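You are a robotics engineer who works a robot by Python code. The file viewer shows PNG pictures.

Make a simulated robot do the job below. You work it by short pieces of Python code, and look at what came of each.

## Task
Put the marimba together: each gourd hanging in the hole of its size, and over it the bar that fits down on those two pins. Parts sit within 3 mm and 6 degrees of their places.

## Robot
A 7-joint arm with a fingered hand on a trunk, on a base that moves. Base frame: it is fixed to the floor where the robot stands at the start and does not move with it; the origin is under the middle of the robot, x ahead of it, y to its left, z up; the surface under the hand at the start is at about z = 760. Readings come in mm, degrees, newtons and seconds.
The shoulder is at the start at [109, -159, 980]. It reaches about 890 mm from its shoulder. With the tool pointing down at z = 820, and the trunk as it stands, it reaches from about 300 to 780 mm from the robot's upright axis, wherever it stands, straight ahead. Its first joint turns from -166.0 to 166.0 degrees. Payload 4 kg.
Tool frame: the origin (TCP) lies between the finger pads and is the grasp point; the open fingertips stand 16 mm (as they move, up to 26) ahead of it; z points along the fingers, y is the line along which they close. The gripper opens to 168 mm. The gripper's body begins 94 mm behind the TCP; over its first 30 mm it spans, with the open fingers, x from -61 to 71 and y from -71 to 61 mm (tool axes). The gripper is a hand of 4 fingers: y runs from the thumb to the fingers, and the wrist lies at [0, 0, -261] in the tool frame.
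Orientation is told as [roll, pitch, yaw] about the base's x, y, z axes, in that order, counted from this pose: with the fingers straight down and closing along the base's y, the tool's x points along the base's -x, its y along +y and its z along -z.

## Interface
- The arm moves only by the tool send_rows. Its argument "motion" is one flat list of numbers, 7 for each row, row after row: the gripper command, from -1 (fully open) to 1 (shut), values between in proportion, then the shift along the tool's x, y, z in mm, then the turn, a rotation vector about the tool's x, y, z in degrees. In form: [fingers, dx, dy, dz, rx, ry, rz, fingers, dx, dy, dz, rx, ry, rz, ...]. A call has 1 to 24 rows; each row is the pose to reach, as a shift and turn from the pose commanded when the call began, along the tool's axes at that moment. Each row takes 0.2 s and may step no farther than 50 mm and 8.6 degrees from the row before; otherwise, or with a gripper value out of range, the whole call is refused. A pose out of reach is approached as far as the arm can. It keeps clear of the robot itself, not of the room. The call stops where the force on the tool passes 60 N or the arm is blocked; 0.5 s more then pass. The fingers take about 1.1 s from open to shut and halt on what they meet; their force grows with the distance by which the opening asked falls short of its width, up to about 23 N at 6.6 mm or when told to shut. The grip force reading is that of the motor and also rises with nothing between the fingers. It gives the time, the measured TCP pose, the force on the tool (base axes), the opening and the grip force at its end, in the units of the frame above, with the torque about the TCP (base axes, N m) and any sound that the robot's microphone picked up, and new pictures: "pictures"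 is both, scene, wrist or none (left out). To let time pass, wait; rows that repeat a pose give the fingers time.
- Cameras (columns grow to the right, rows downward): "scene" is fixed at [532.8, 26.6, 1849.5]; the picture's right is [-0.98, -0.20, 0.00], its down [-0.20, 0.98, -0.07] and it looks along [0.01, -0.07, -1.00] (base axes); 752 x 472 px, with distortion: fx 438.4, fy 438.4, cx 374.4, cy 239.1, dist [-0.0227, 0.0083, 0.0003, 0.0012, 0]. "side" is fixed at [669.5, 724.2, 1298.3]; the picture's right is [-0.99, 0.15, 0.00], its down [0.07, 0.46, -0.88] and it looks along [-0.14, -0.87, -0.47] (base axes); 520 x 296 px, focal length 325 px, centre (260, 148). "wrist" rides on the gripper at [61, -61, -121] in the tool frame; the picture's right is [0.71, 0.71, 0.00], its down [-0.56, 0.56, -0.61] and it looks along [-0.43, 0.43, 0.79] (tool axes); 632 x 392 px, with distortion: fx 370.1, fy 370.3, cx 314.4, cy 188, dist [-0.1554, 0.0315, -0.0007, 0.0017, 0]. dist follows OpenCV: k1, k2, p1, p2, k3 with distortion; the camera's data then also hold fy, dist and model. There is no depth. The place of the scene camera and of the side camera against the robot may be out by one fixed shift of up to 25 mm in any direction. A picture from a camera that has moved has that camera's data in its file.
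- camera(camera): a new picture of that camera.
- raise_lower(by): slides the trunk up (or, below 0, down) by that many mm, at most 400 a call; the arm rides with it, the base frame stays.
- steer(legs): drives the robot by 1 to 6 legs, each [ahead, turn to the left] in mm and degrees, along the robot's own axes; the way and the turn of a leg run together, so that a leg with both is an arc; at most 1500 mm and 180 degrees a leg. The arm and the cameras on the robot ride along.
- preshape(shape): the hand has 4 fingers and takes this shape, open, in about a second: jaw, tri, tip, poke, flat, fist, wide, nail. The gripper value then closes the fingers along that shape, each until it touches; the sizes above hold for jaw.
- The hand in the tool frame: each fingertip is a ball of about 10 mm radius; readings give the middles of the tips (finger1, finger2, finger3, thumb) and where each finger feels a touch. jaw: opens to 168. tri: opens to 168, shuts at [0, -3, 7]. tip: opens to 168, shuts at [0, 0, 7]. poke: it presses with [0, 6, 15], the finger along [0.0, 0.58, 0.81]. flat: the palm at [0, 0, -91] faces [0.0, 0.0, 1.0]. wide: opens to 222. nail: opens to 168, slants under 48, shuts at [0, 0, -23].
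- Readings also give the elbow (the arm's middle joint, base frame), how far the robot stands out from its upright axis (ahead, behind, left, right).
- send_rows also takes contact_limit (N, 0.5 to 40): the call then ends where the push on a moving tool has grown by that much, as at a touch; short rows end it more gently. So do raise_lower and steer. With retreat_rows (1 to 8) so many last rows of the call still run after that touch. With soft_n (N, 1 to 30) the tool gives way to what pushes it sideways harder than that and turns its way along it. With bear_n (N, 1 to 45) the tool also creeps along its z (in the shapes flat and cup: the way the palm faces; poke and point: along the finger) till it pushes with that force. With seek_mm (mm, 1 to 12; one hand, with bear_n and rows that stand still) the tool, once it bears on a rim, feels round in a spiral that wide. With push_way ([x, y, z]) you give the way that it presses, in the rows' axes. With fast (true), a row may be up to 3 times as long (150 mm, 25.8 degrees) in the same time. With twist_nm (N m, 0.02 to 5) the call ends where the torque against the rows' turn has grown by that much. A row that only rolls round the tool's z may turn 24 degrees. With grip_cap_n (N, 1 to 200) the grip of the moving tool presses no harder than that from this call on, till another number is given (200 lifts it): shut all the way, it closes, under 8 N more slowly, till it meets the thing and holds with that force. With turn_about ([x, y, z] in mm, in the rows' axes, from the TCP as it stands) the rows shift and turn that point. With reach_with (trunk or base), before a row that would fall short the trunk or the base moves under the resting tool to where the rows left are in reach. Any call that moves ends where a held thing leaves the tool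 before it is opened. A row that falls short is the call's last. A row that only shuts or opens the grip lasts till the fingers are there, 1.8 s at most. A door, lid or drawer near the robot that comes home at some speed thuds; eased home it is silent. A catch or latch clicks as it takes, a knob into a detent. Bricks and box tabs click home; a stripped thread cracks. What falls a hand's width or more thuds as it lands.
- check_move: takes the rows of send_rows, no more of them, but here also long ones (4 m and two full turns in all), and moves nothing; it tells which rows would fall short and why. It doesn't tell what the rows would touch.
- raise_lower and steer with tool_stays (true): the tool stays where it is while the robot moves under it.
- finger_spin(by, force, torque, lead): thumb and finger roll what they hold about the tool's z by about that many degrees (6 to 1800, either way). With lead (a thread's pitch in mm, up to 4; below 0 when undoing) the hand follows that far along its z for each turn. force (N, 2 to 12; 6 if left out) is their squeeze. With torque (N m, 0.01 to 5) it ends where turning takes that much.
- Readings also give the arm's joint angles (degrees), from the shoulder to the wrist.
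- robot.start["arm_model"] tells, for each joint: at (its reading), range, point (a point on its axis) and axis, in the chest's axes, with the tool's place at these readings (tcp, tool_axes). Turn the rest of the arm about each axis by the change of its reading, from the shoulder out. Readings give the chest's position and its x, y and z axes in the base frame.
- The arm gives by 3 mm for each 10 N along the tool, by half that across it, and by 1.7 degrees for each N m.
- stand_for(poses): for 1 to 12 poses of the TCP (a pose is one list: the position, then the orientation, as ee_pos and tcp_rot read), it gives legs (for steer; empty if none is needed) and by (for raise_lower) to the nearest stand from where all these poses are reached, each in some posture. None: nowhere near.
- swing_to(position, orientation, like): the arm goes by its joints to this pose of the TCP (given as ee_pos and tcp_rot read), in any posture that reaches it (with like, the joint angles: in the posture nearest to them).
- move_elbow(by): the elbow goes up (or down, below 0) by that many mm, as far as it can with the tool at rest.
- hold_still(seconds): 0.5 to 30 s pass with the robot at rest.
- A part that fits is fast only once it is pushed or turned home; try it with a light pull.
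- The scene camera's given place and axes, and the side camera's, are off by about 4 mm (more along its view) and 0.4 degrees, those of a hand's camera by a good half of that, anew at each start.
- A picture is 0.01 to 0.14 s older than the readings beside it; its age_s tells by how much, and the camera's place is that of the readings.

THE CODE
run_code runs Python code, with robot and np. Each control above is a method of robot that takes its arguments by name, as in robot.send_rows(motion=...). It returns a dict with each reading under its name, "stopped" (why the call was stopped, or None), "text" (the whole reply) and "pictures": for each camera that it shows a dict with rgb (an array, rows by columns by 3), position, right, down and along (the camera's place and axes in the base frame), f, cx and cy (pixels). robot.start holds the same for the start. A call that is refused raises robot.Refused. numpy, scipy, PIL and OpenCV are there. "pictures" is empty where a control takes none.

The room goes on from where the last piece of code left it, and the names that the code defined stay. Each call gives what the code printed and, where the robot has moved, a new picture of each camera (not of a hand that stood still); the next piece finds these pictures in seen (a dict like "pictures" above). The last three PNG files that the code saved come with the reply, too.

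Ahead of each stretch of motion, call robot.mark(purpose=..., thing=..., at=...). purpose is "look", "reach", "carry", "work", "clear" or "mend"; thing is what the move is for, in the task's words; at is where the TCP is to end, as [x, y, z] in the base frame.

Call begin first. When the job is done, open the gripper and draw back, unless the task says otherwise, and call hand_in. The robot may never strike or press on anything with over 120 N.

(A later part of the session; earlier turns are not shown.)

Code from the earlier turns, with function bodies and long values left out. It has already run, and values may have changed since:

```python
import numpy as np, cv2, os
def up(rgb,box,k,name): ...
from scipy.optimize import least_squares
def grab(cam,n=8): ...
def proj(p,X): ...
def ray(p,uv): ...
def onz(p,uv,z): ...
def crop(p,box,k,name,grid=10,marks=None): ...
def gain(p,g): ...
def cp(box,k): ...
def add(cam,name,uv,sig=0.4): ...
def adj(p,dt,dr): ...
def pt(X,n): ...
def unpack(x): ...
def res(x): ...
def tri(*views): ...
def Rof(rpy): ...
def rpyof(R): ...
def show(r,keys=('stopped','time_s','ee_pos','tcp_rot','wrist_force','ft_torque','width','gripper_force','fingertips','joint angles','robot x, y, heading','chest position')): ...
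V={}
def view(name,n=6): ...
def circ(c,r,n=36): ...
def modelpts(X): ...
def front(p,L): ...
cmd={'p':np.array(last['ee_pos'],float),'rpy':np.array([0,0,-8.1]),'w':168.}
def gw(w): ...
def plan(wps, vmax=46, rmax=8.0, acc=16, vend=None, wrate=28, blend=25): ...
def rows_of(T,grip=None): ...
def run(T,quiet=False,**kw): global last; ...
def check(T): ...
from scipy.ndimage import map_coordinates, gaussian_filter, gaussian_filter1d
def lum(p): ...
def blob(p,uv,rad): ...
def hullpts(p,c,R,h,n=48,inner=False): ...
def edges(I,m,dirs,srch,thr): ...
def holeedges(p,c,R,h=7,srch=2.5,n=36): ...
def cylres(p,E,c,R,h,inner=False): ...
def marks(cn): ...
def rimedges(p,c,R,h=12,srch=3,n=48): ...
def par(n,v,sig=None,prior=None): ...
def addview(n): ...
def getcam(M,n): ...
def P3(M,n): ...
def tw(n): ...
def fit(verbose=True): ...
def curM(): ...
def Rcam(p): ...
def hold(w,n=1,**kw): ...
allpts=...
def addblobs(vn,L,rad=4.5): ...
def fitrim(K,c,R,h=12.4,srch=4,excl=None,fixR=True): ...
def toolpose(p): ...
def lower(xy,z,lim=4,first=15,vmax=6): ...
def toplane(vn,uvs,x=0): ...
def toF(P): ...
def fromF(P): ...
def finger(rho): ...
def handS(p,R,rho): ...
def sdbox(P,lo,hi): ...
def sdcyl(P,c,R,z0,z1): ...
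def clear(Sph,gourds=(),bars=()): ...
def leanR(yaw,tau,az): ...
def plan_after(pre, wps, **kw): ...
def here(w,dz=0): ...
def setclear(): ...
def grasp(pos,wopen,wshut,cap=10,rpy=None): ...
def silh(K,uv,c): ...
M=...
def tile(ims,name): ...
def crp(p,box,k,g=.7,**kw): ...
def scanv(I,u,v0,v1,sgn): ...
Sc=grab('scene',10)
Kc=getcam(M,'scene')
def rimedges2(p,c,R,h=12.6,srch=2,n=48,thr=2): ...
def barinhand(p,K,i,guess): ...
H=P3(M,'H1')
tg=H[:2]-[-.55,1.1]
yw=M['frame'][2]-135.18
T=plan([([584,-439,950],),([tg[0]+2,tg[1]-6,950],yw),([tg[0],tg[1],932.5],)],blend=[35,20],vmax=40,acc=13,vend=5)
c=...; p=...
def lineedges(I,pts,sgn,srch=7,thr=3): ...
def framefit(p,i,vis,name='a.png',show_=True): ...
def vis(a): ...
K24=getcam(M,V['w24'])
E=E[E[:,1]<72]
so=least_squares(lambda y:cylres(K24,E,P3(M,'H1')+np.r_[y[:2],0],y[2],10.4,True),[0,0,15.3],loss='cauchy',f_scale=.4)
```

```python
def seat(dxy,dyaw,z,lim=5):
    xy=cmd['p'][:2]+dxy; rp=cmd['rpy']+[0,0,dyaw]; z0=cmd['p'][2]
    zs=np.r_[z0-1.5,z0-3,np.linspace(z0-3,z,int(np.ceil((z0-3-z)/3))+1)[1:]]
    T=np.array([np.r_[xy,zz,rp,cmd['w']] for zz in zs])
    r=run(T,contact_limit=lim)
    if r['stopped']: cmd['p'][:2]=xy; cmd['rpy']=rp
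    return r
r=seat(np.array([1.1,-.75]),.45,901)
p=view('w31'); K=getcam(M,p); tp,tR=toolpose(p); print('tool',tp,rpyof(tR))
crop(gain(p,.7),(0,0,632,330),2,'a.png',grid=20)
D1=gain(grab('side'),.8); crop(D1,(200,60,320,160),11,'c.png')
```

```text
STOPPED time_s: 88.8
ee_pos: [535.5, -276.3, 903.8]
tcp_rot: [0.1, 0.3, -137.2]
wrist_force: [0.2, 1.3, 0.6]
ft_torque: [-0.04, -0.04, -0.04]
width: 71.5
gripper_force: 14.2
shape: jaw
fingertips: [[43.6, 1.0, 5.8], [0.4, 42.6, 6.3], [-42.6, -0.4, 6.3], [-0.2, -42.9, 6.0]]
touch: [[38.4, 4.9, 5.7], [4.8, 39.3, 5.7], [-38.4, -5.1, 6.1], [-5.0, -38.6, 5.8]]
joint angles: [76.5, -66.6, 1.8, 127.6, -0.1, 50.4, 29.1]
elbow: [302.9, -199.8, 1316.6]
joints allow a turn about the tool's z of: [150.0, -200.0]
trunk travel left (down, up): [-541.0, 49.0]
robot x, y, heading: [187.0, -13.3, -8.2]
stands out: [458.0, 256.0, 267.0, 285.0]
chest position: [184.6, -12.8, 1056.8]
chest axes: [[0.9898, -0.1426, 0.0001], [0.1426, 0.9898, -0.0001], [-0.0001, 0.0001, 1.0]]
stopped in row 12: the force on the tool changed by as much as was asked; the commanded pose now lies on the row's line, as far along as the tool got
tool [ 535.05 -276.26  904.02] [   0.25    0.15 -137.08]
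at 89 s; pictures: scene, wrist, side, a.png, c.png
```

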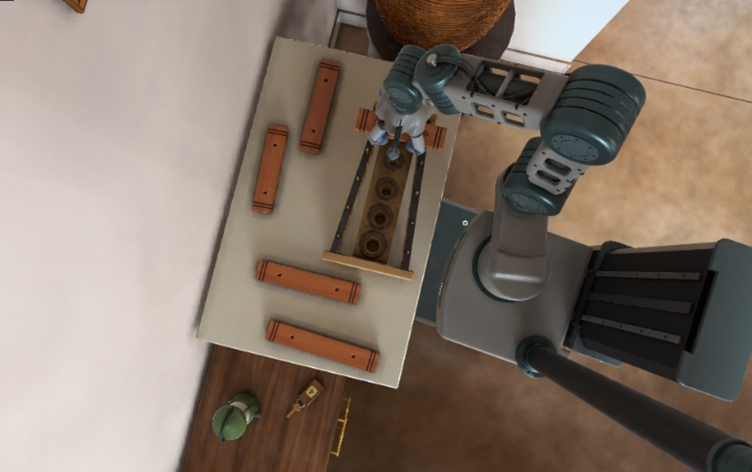

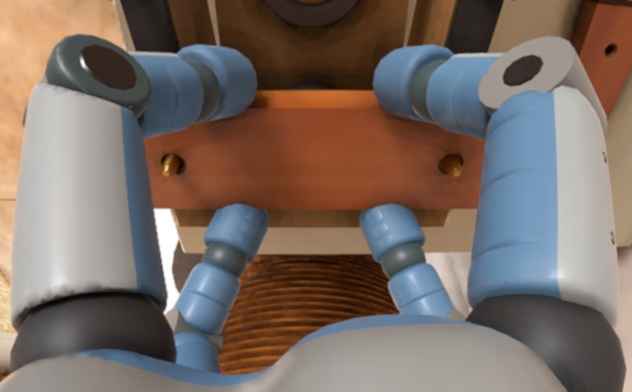

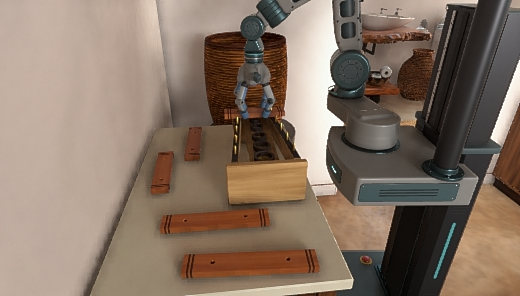

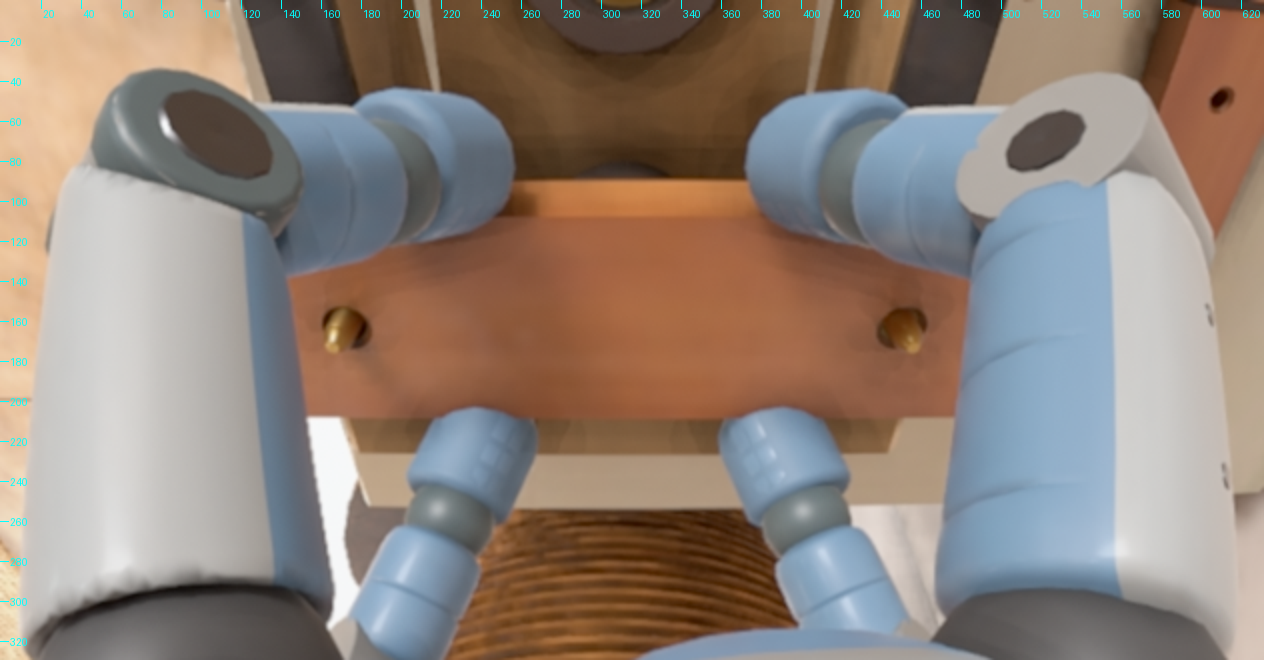

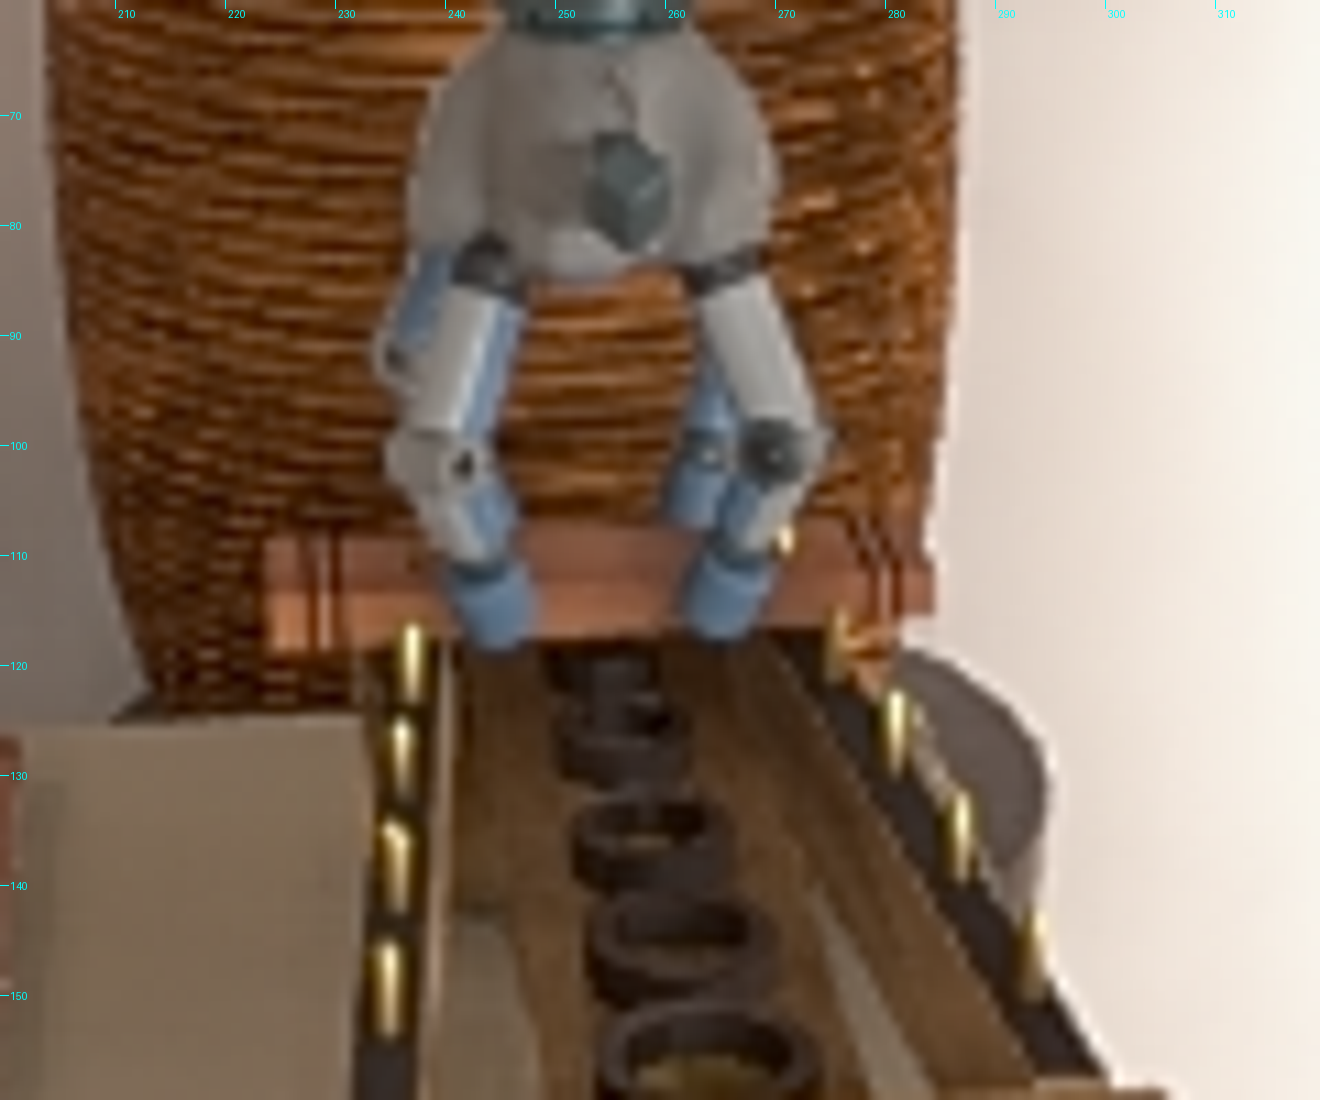

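```python
cmd['p'][2]=904.
b=M['b3']; x,y=cmd['p'][:2]; yw=-135+b[2]+180
T=plan_after([here(80,.3),here(84,1)],[([x,y,950],None,86),([b[0]-14,b[1]+4,945],yw,98),([b[0],b[1],835],yw,98)],blend=[25,45])
print(min(min(clear(handS(q[:3],Rof(q[3:6]),q[6]/2+8),bars=[1]).values()) for q in T[3:]),yw)
c=check(np.r_[T,[np.r_[b[0],b[1],778,0,0,yw,96]]])
if 'every row is in reach' in c['text']:
    robot.mark(purpose='clear',thing='shortest bar',at=[x,y,905])
    run(T[:2],quiet=True)
    p=view('w32'); crop(gain(p,.7),(0,0,632,330),2,'b.png',grid=20)
    robot.mark(purpose='reach',thing='middle bar',at=[b[0],b[1],780])
    run(T[2:])
    p=view('w33'); K=getcam(M,p); tp,tR=toolpose(p); print('tool',tp,rpyof(tR))
    crop(gain(p,.7),(0,0,632,330),2,'a.png',grid=20,marks=proj(K,front(K,allpts(M,[],[2,3]))))
    gs=proj(K,[P3(M,'b3b'),P3(M,'b3a')]); gs=gs[np.argsort(-gs[:,0])]
    print(barinhand(p,K,3,gs),b)
```

```text
26.1 -46.8802918774702
20 rows; every row is in reach
fingertips at the last pose, as now bent (base frame): [[716.0, -302.0, 771.0], [777.0, -304.0, 771.0], [775.0, -365.0, 771.0], [714.0, -363.0, 771.0]]
stopped: None | time_s: 94.2 | ee_pos: [746.4, -333.2, 834.4] | tcp_rot: [0.0, 0.1, -47.0] | wrist_force: [-0.3, 0.7, 0.4] | ft_torque: [0.01, 0.01, 0.02] | width: 97.1 | gripper_force: 0.1 | fingertips: [[57.9, 0.4, 6.4], [-0.3, 57.9, 6.9], [-58.3, 0.1, 6.5], [0.3, -57.9, 7.0]] | joint angles: [60.4, -48.9, 44.1, 78.7, -0.1, 57.3, -62.6] | robot x, y, heading: [187.0, -13.3, -8.2] | chest position: [185.2, -12.4, 1056.5] | joints allow a turn about the tool's z of: [240.0, -110.0]
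   cmd [ 745.63 -333.03  835.  ] [  0.     0.   -46.88] err [ 0.77 -0.17 -0.6 ]
tool [ 746.39 -332.88  832.55] [ -0.     0.14 -46.85]
(array([ 746.1 , -332.6 ,  776.05]), np.float64(88.37839253296688), [array([440.73, 105.87]), array([186.07, 106.51])]) [ 745.63 -333.03  -91.88]
at 94 s; pictures: scene, wrist, side, b.png, a.png
```

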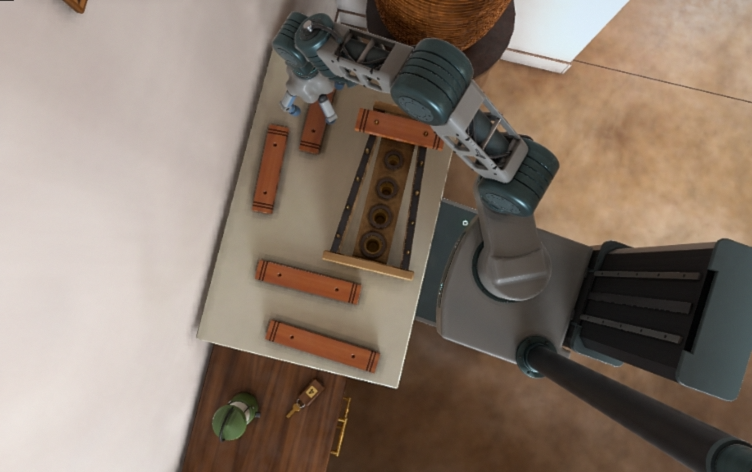

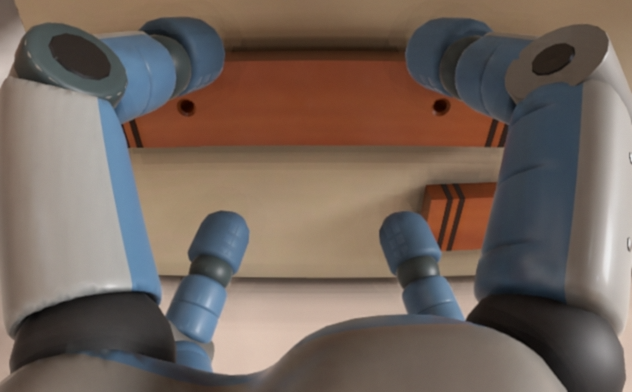

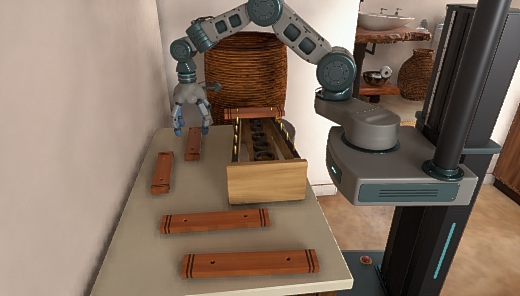

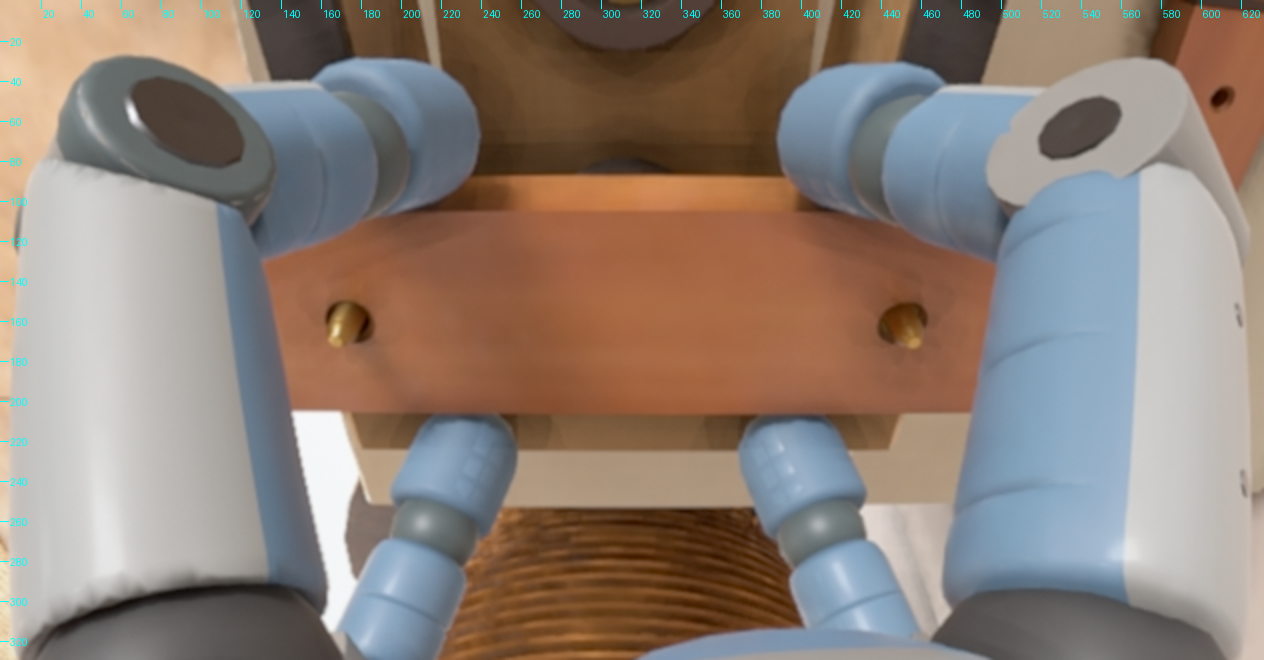

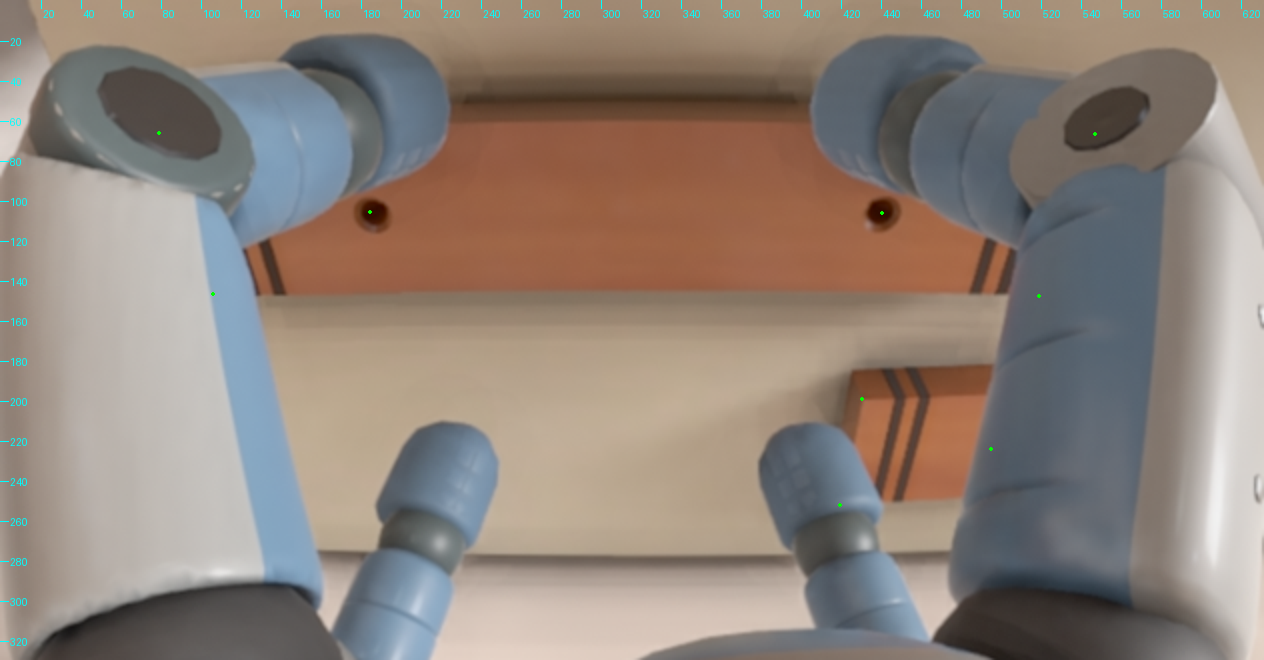

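```python
def bargrasp(i,xy,yw,z,guess,tag):
    z0=cmd['p'][2]
    T=plan([([xy[0],xy[1],z0-22],yw),([xy[0],xy[1],z],)],vmax=6,acc=6,vend=3,blend=5,rmax=2,wrate=5)
    r=run(T,contact_limit=3)
    if r['stopped']: cmd['p'][:2]=xy; cmd['rpy']=np.array([0,0,yw])
    p=view(tag+'o'); K=getcam(M,p); tp,tR=toolpose(p); print('tool',tp,rpyof(tR))
    crop(gain(p,.7),(0,0,632,330),2,'b.png',grid=20)
    try:
        c,hd,hs=barinhand(p,K,i,guess); print('open',c,hd,hs,'in tool',tR.T@(c-tp),hd-rpyof(tR)[2])
    except Exception as e: print('holes not found',e)
    return p
p=bargrasp(3,np.array([745.6,-332.7]),-46.6,780.8,[(476,161),(150,161)],'b3')
r=hold(60,1,grip_cap_n=14)
p=view('b3c'); crop(gain(p,.7),(0,0,632,330),2,'a.png',grid=20)
```

```text
stopped: None | time_s: 96.8 | ee_pos: [744.4, -333.6, 780.6] | tcp_rot: [0.0, 0.1, -46.7] | wrist_force: [-0.4, -1.5, 0.4] | ft_torque: [-0.03, -0.01, -0.03] | width: 97.1 | gripper_force: 0.0 | fingertips: [[57.9, 0.4, 6.4], [-0.3, 57.9, 6.9], [-58.3, 0.1, 6.5], [0.3, -57.9, 7.0]] | joint angles: [60.0, -48.4, 50.1, 79.7, -0.1, 50.3, -63.1] | robot x, y, heading: [187.0, -13.3, -8.2] | chest position: [185.3, -12.4, 1056.5] | joints allow a turn about the tool's z of: [240.0, -110.0]
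   cmd [ 745.6 -332.7  780.8] [  0.    0.  -46.6] err [-1.2 -0.9 -0.2]
tool [ 744.56 -332.83  779.36] [  0.05   0.09 -46.48]
open [ 744.35 -332.9   776.73] 88.27684483705713 [array([475.69, 164.47]), array([149.19, 162.99])] in tool [ 0.09 -0.2   2.63] 134.75584016082485
stopped: None | time_s: 97.9 | ee_pos: [744.2, -333.6, 780.4] | tcp_rot: [0.0, 0.1, -46.7] | wrist_force: [0.8, -0.4, -0.6] | ft_torque: [0.03, 0.0, -0.01] | width: 71.5 | gripper_force: 13.9 | fingertips: [[43.8, -0.1, 5.7], [-0.3, 45.0, 6.1], [-44.7, -0.6, 6.0], [0.3, -43.0, 5.7]] | joint angles: [60.0, -48.5, 50.1, 79.7, -0.1, 50.3, -63.1] | robot x, y, heading: [187.0, -13.3, -8.2] | chest position: [185.3, -12.4, 1056.5] | mean force: [0.02, -0.11, -0.13] | touch: [[38.8, 4.8, 6.7], [4.8, 39.1, 5.4], [-38.8, -4.3, 5.2], [-5.6, -39.2, 5.2]] | joints allow a turn about the tool's z of: [240.0, -110.0]
   cmd [ 745.6 -332.7  780.8] [  0.    0.  -46.6] err [-1.4 -0.9 -0.4]
at 98 s; pictures: scene, wrist, side, b.png, a.png
```

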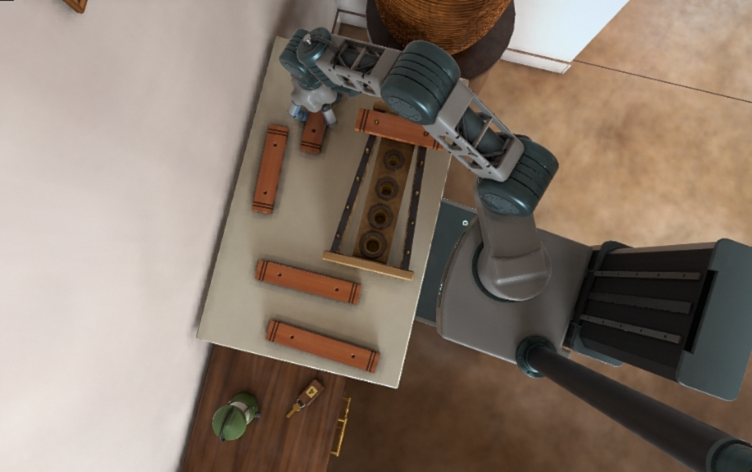

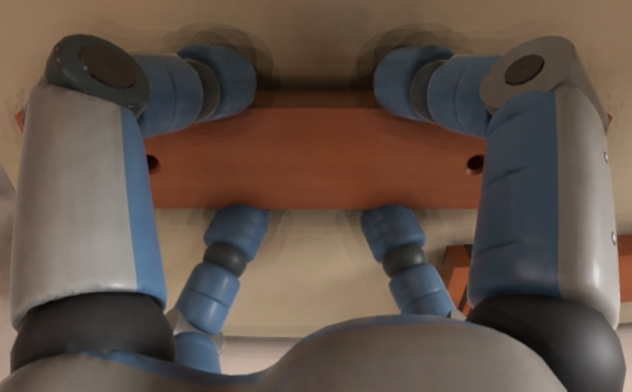

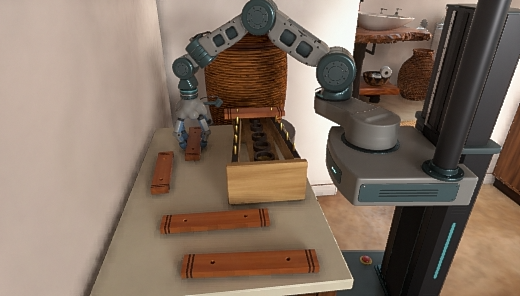

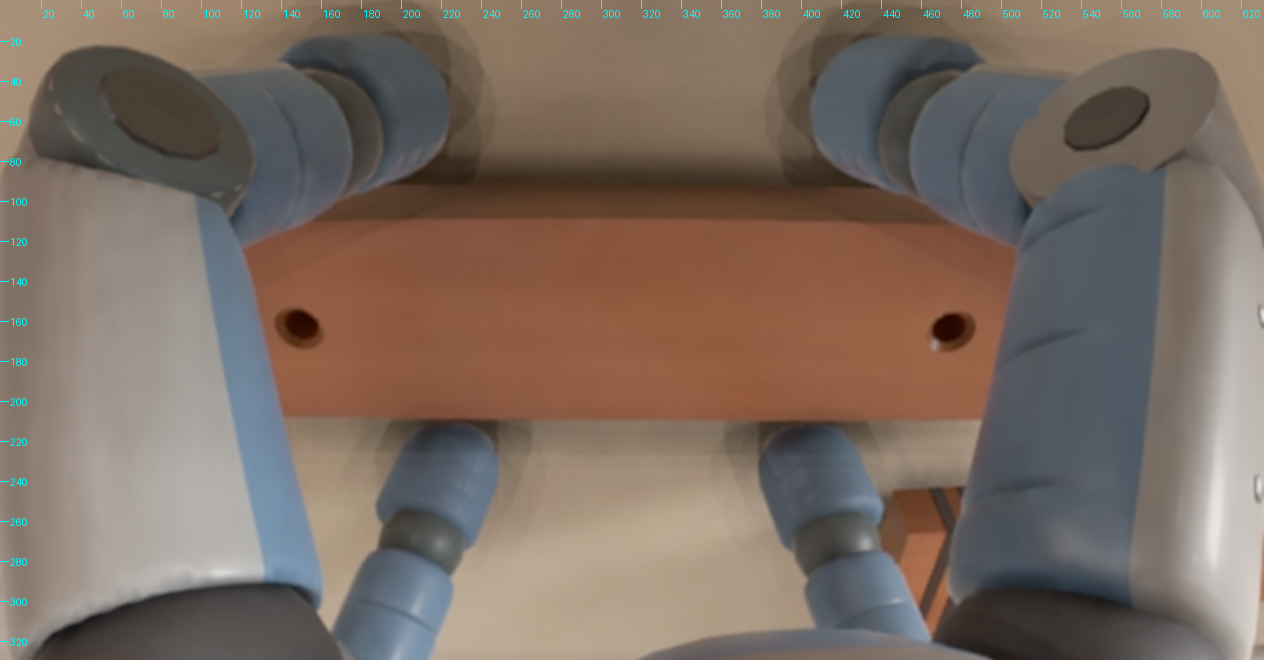

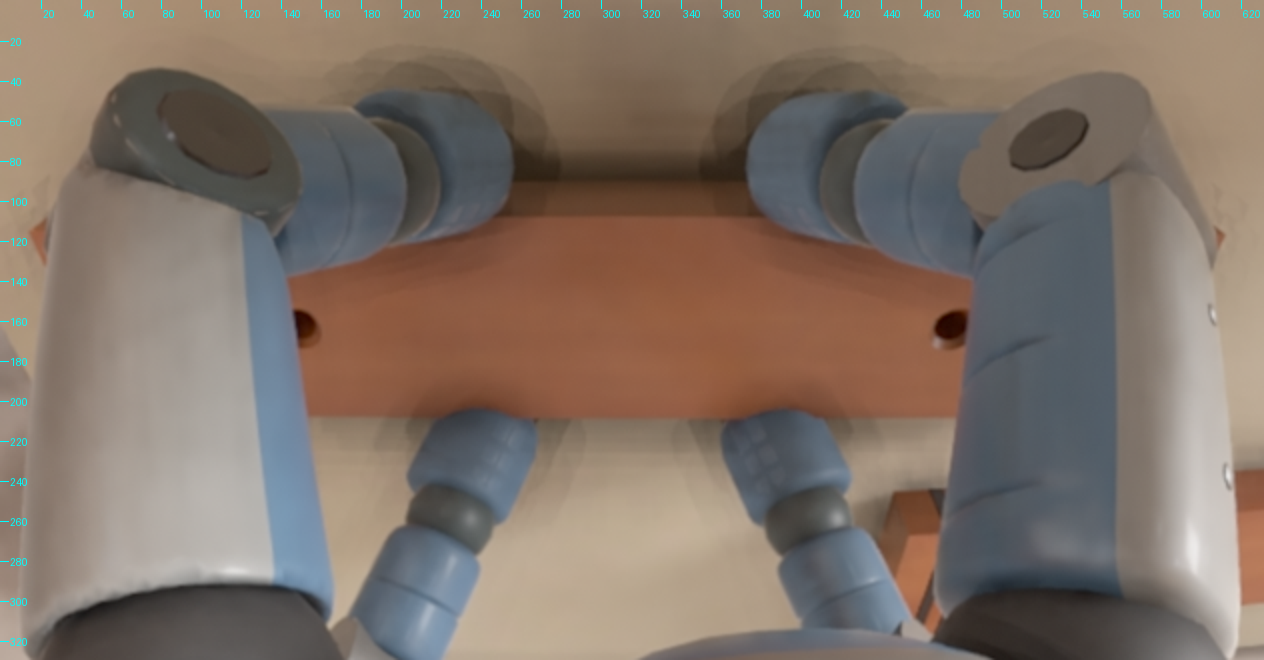

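```python
def baredges(p,K):
    f=p['f32']; I=f[...,0]-f[...,1]*1.25; L=lum(p)
    def sc(I,u,v0,v1,sgn=None):
        t=np.arange(v0,v1,.1); pr=np.mean([map_coordinates(I,[t,np.full_like(t,u+du)],order=1) for du in(-2,0,2)],0); g=gaussian_filter1d(pr,8,order=1); g=np.abs(g) if sgn is None else sgn*g
        return t[g.argmax()],g.max()*10
    far=np.array([(u,*sc(I,u,201,215,-1)) for u in list(range(160,210,6))+list(range(272,358,8))+list(range(416,472,6))])
    near=np.array([(u,*sc(L,u,102,113)) for u in range(270,360,8)])
    return far,near
def barpose(p,K):
    far,near=baredges(p,K); tp,tR=toolpose(p)
    ok=far[:,2]>1.2; Pf=onz(K,far[ok,:2],tp[2]-.8); A=np.polyfit(far[ok,0]-314,far[ok,1],2)
    ex=tR@np.array([1,1,0])/np.sqrt(2); ex[2]=0; ex/=np.linalg.norm(ex); ey=np.cross([0,0,1],ex)
    for it in range(2):
        x_,y_=(Pf-tp)@ex,(Pf-tp)@ey; m,b0=np.polyfit(x_,y_,1); k=np.abs(y_-m*x_-b0)<max(.15,2*np.median(np.abs(y_-m*x_-b0))); Pf=Pf[k]
    yn=np.median((onz(K,near[:,:2],tp[2]-.8)-tp)@ey)
    return dict(far=round(b0,2),near=round(yn,2),ang=round(np.degrees(m),2),n=int(k.sum()),nearg=round(np.median(near[:,2]),1),ex=ex)
for vn in('w29','w30','b3o','b3c'): print(vn,barpose(V[vn],getcam(M,V[vn])))
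H=P3(M,'H3'); tg=H[:2]-[-.35,1.45]+[.3,0]; yw=M['frame'][2]-135.0
T=plan([([745,-332,952],),([tg[0]+6,tg[1]-4,952],yw),([tg[0],tg[1],933],)],blend=[25,20],vmax=40,rmax=7.5,acc=13,vend=5)
for q in T: print(q)
c=check(T)
```

```text
w29 {'far': np.float64(-22.3), 'near': np.float64(25.11), 'ang': np.float64(0.18), 'n': 30, 'nearg': np.float64(4.9), 'ex': array([ 1.  , -0.01,  0.  ])}
w30 {'far': np.float64(-22.15), 'near': np.float64(25.07), 'ang': np.float64(0.14), 'n': 30, 'nearg': np.float64(11.4), 'ex': array([ 1.  , -0.05,  0.  ])}
b3o {'far': np.float64(-22.69), 'near': np.float64(24.68), 'ang': np.float64(-0.3), 'n': 27, 'nearg': np.float64(7.5), 'ex': array([0.03, 1.  , 0.  ])}
b3c {'far': np.float64(-22.28), 'near': np.float64(25.07), 'ang': np.float64(-0.04), 'n': 30, 'nearg': np.float64(6.5), 'ex': array([0.03, 1.  , 0.  ])}
[ 745.57 -332.66  790.71    0.      0.    -46.6    60.  ]
[ 745.49 -332.57  813.01    0.      0.    -46.6    60.  ]
[ 745.37 -332.43  847.69    0.      0.    -46.6    60.  ]
[ 745.23 -332.27  885.81    0.      0.    -46.6    60.  ]
[ 745.1  -332.11  923.92    0.      0.    -46.6    60.  ]
[ 734.46 -322.33  950.48    0.      0.    -51.37   60.  ]
[ 718.64 -307.83  952.      0.      0.    -58.51   60.  ]
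[ 702.83 -293.33  952.      0.      0.    -65.66   60.  ]
[ 687.02 -278.83  952.      0.      0.    -72.81   60.  ]
[ 671.21 -264.33  952.      0.      0.    -79.95   60.  ]
[ 655.4  -249.84  952.      0.      0.    -87.1    60.  ]
[ 639.59 -235.34  952.      0.      0.    -94.25   60.  ]
[ 623.78 -220.84  952.      0.      0.   -101.39   60.  ]
[ 607.97 -206.34  952.      0.      0.   -108.54   60.  ]
[ 592.16 -191.84  952.      0.      0.   -115.69   60.  ]
[ 576.35 -177.34  952.      0.      0.   -122.83   60.  ]
[ 560.54 -162.85  952.      0.      0.   -129.98   60.  ]
[ 547.53 -151.11  949.61    0.      0.   -135.52   60.  ]
[ 540.03 -145.19  937.45    0.      0.   -137.18   60.  ]
[ 538.62 -144.25  933.      0.      0.   -137.18   60.  ]
20 rows; every row is in reach
fingertips at the last pose, as now bent (base frame): [[571.0, -115.0, 926.0], [569.0, -177.0, 926.0], [507.0, -174.0, 926.0], [510.0, -113.0, 926.0]]
at 98 s; pictures: scene, wrist, side
```

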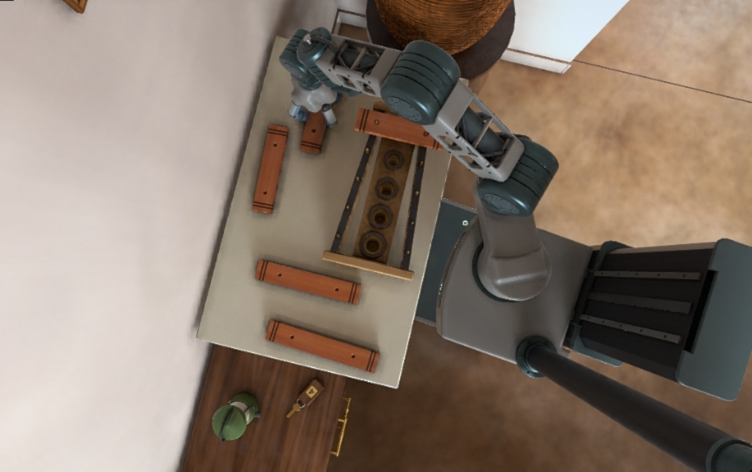

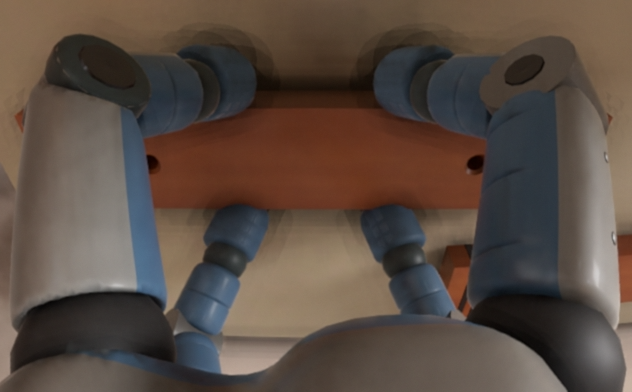

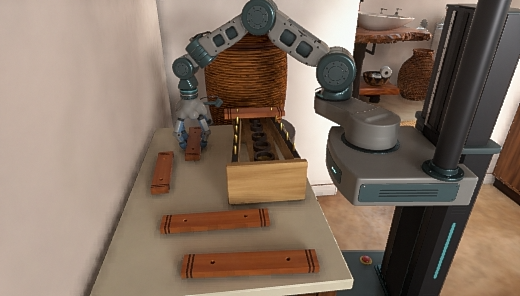

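```python
robot.mark(purpose='carry',thing='middle bar',at=[tg[0],tg[1],903])
run(T); p=view('b3h')
def aim(p,i,xoff):
    K=getcam(M,p); tp,tR=toolpose(p); print('tool',tp,rpyof(tR))
    bp=barpose(p,K); print(bp); ex=bp['ex']; ey=np.cross([0,0,1],ex)
    c=tp+ex*xoff+ey*((bp['far']+bp['near'])/2); hd=np.degrees(np.arctan2(ex[1],ex[0]))+bp['ang']
    o=framefit(p,i,vis)
    dx=np.mean([o[-1,8],o[1,8]]) if (-1,8) in o and (1,8) in o else None
    print('bar',c,hd,'pins',P3(M,f'H{i}'),'rails dx',dx,'model corr',P3(M,f'H{i}')[:2]-c[:2],'dyaw',M['frame'][2]-hd)
    return o
o=aim(p,3,-.08)
D1=gain(grab('side'),.8); crop(D1,(200,70,320,170),11,'c.png')
```

```text
stopped: None | time_s: 102.4 | ee_pos: [539.3, -145.0, 933.2] | tcp_rot: [0.0, 0.2, -137.0] | wrist_force: [-0.1, 1.1, -0.8] | ft_torque: [-0.01, 0.01, 0.04] | width: 71.6 | gripper_force: 14.0 | fingertips: [[43.8, -0.1, 5.7], [-0.1, 43.4, 5.7], [-42.5, 0.8, 5.9], [0.3, -43.0, 5.7]] | joint angles: [65.0, -81.2, -10.0, 133.4, -0.3, 56.5, 55.3] | robot x, y, heading: [187.0, -13.3, -8.2] | chest position: [183.9, -12.8, 1056.6] | touch: [[39.1, 4.7, 6.5], [4.8, 39.4, 6.2], [-38.7, -5.0, 6.1], [-5.1, -38.5, 6.2]] | joints allow a turn about the tool's z of: [120.0, -220.0]
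   cmd [ 538.62 -144.25  933.  ] [   0.      0.   -137.18] err [ 0.68 -0.75  0.2 ]
tool [ 538.17 -144.4   933.06] [  -0.03    0.1  -136.88]
{'far': np.float64(-22.44), 'near': np.float64(25.13), 'ang': np.float64(-0.06), 'n': 27, 'nearg': np.float64(11.7), 'ex': array([ 1.  , -0.03,  0.  ])}
  rail -1 8 12 dx 0.42 sd 0.17 at y 45
  rail -1 -8 11 dx 2.02 sd 0.05 at y 44
  rail 1 8 11 dx -0.23 sd 0.02 at y 45
  rail 1 -8 12 dx -1.90 sd 0.06 at y 45
  rim 1 55 [-0.59 -2.21] res 0.33 v 245
  rim 2 29 [ 0.22 -1.89] res 0.28 v 220
  rim 3 53 [-0.18 -0.5 ] res 0.58 v 63
  rim 4 24 [-0.58 -0.25] res 0.27 v 15
bar [ 538.13 -143.06  933.06] -1.9396528082726874 pins [ 537.97 -142.8   859.9 ] rails dx 0.09442737018044767 model corr [-0.16  0.26] dyaw -0.23712163902636862
at 102 s; pictures: scene, wrist, side, a.png, c.png
```

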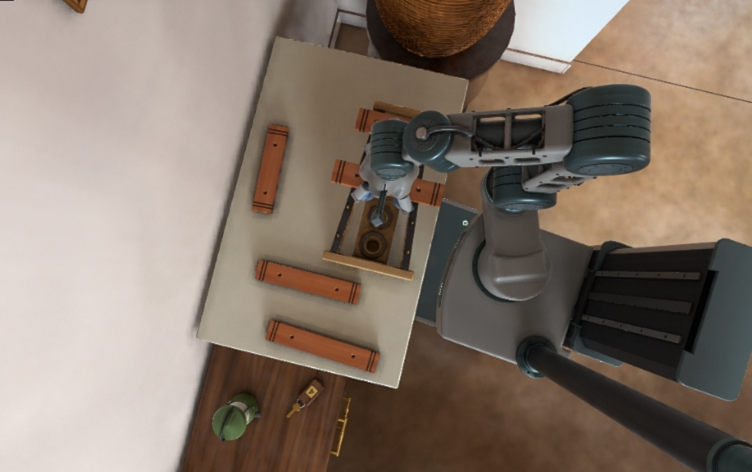

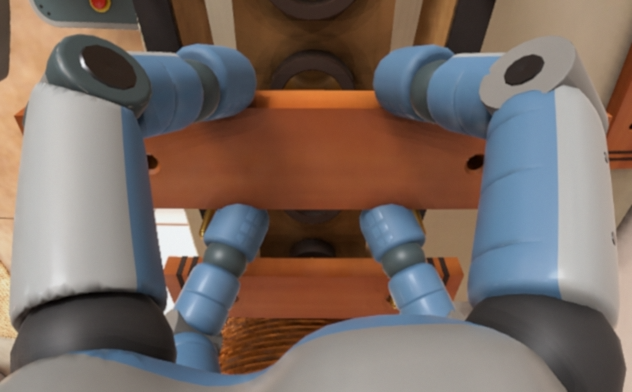

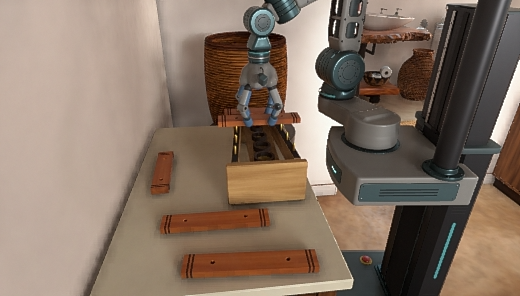

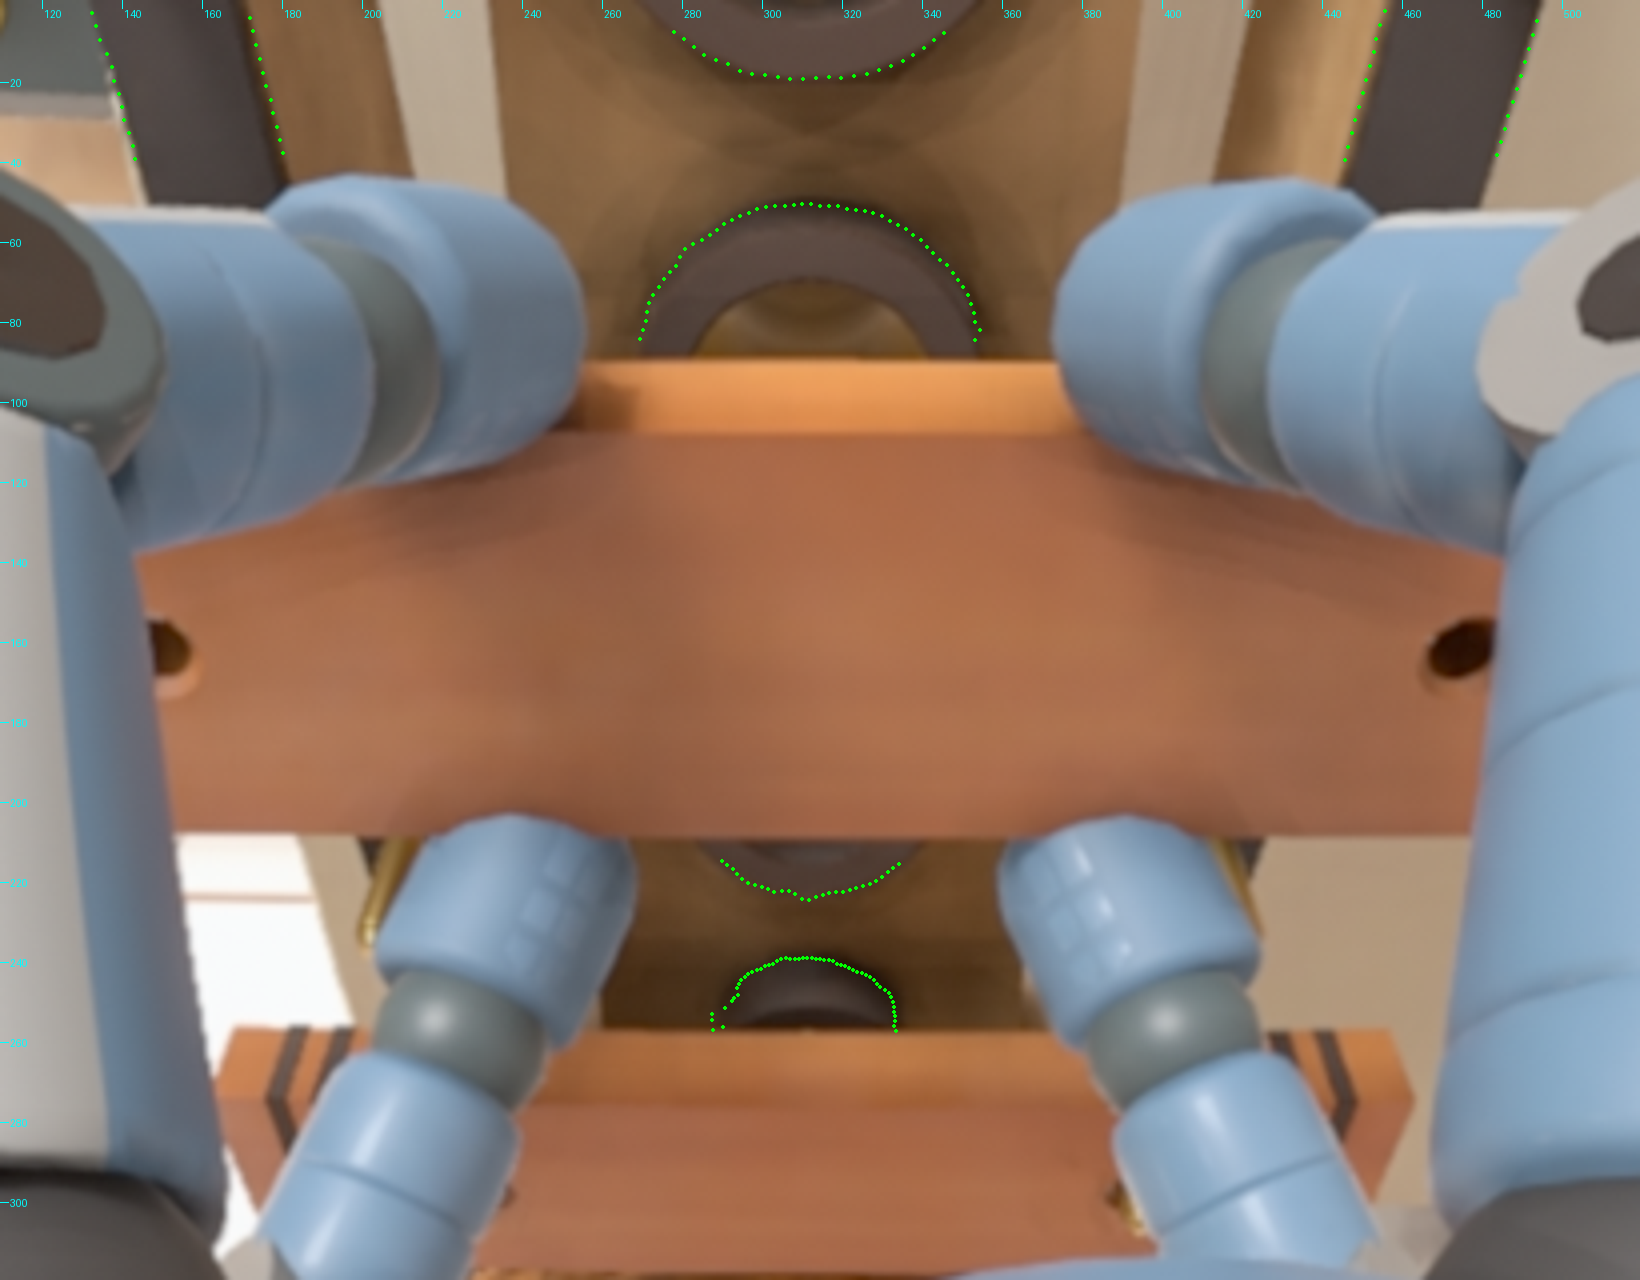

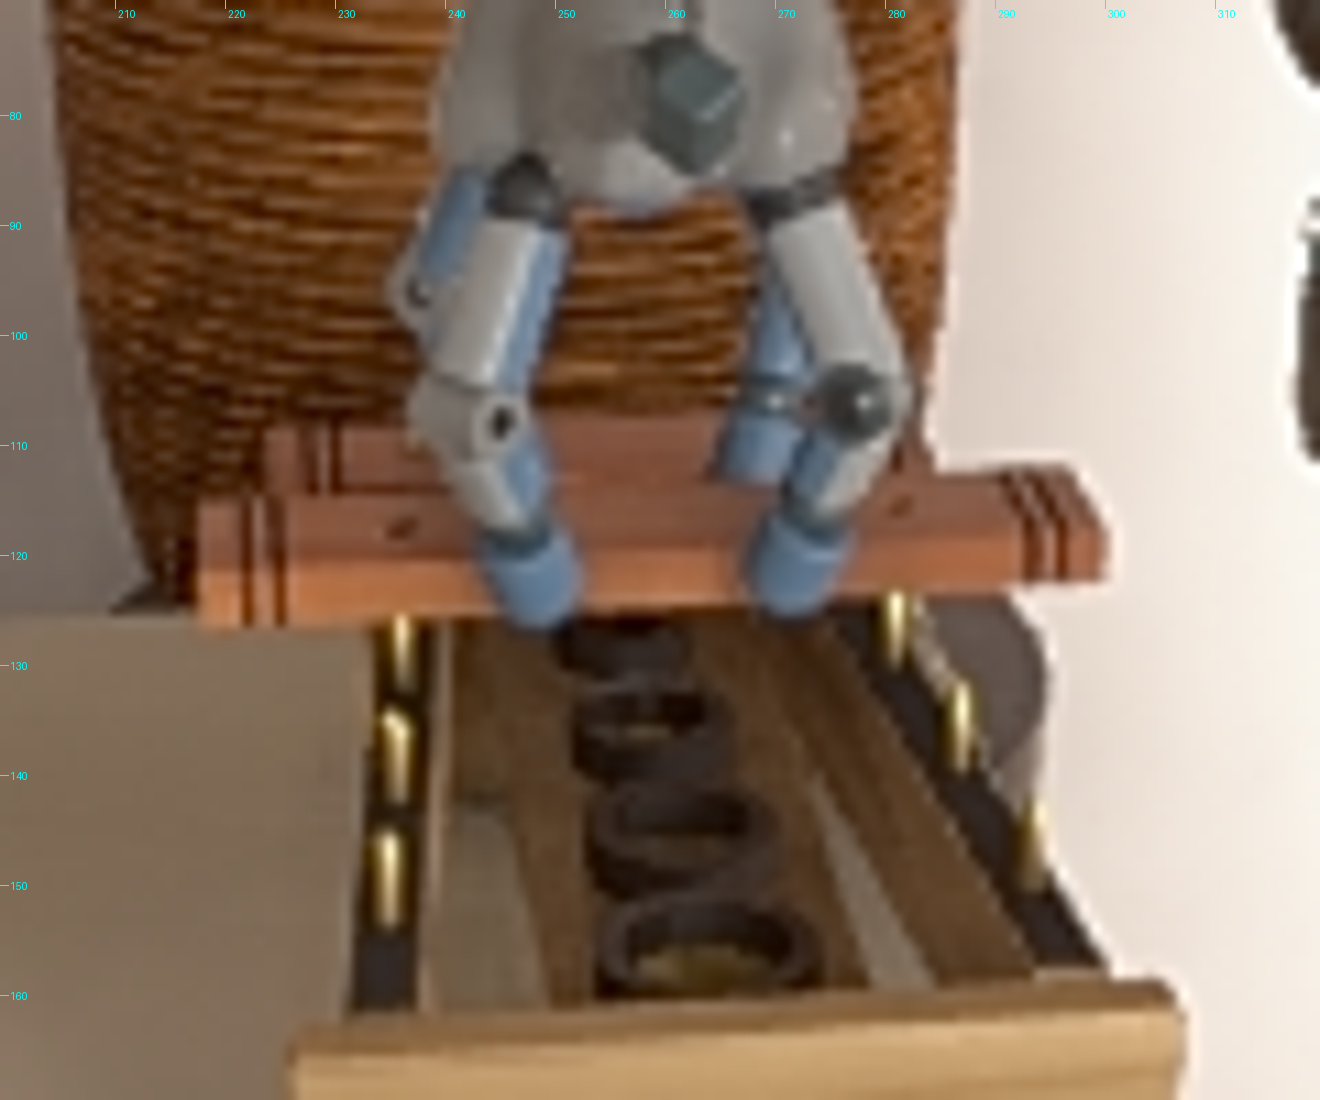

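```python
r=seat(np.array([-.2,0]),-.2,901)
p=view('b3s'); K=getcam(M,p); tp,tR=toolpose(p); print('tool',tp,rpyof(tR))
crop(gain(p,.7),(0,0,632,330),2,'a.png',grid=20)
D1=gain(grab('side'),.8); crop(D1,(200,70,320,170),11,'c.png')
```

```text
STOPPED time_s: 105.5
ee_pos: [539.3, -144.8, 902.4]
tcp_rot: [-0.2, 0.2, -137.5]
wrist_force: [0.6, 1.6, 0.9]
ft_torque: [-0.03, -0.05, 0.05]
width: 71.6
gripper_force: 14.3
shape: jaw
fingertips: [[43.8, -0.1, 5.7], [-0.1, 43.4, 5.7], [-42.5, 0.8, 5.9], [0.3, -43.0, 5.7]]
touch: [[39.1, 5.4, 6.4], [4.8, 39.0, 5.4], [-38.6, -5.0, 6.3], [-5.4, -39.1, 5.7]]
joint angles: [64.4, -80.7, -6.6, 137.0, -0.3, 49.5, 55.7]
elbow: [300.7, -178.6, 1321.0]
joints allow a turn about the tool's z of: [120.0, -220.0]
trunk travel left (down, up): [-541.0, 49.0]
robot x, y, heading: [187.0, -13.3, -8.2]
stands out: [443.0, 256.0, 267.0, 267.0]
chest position: [183.9, -12.7, 1056.6]
chest axes: [[0.9898, -0.1425, 0.0], [0.1425, 0.9898, 0.0], [0.0, 0.0, 1.0]]
stopped in row 12: the force on the tool changed by as much as was asked; the commanded pose now lies on the row's line, as far along as the tool got
tool [ 538.74 -144.28  902.74] [  -0.1     0.15 -137.42]
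at 106 s; pictures: scene, wrist, side, a.png, c.png
```

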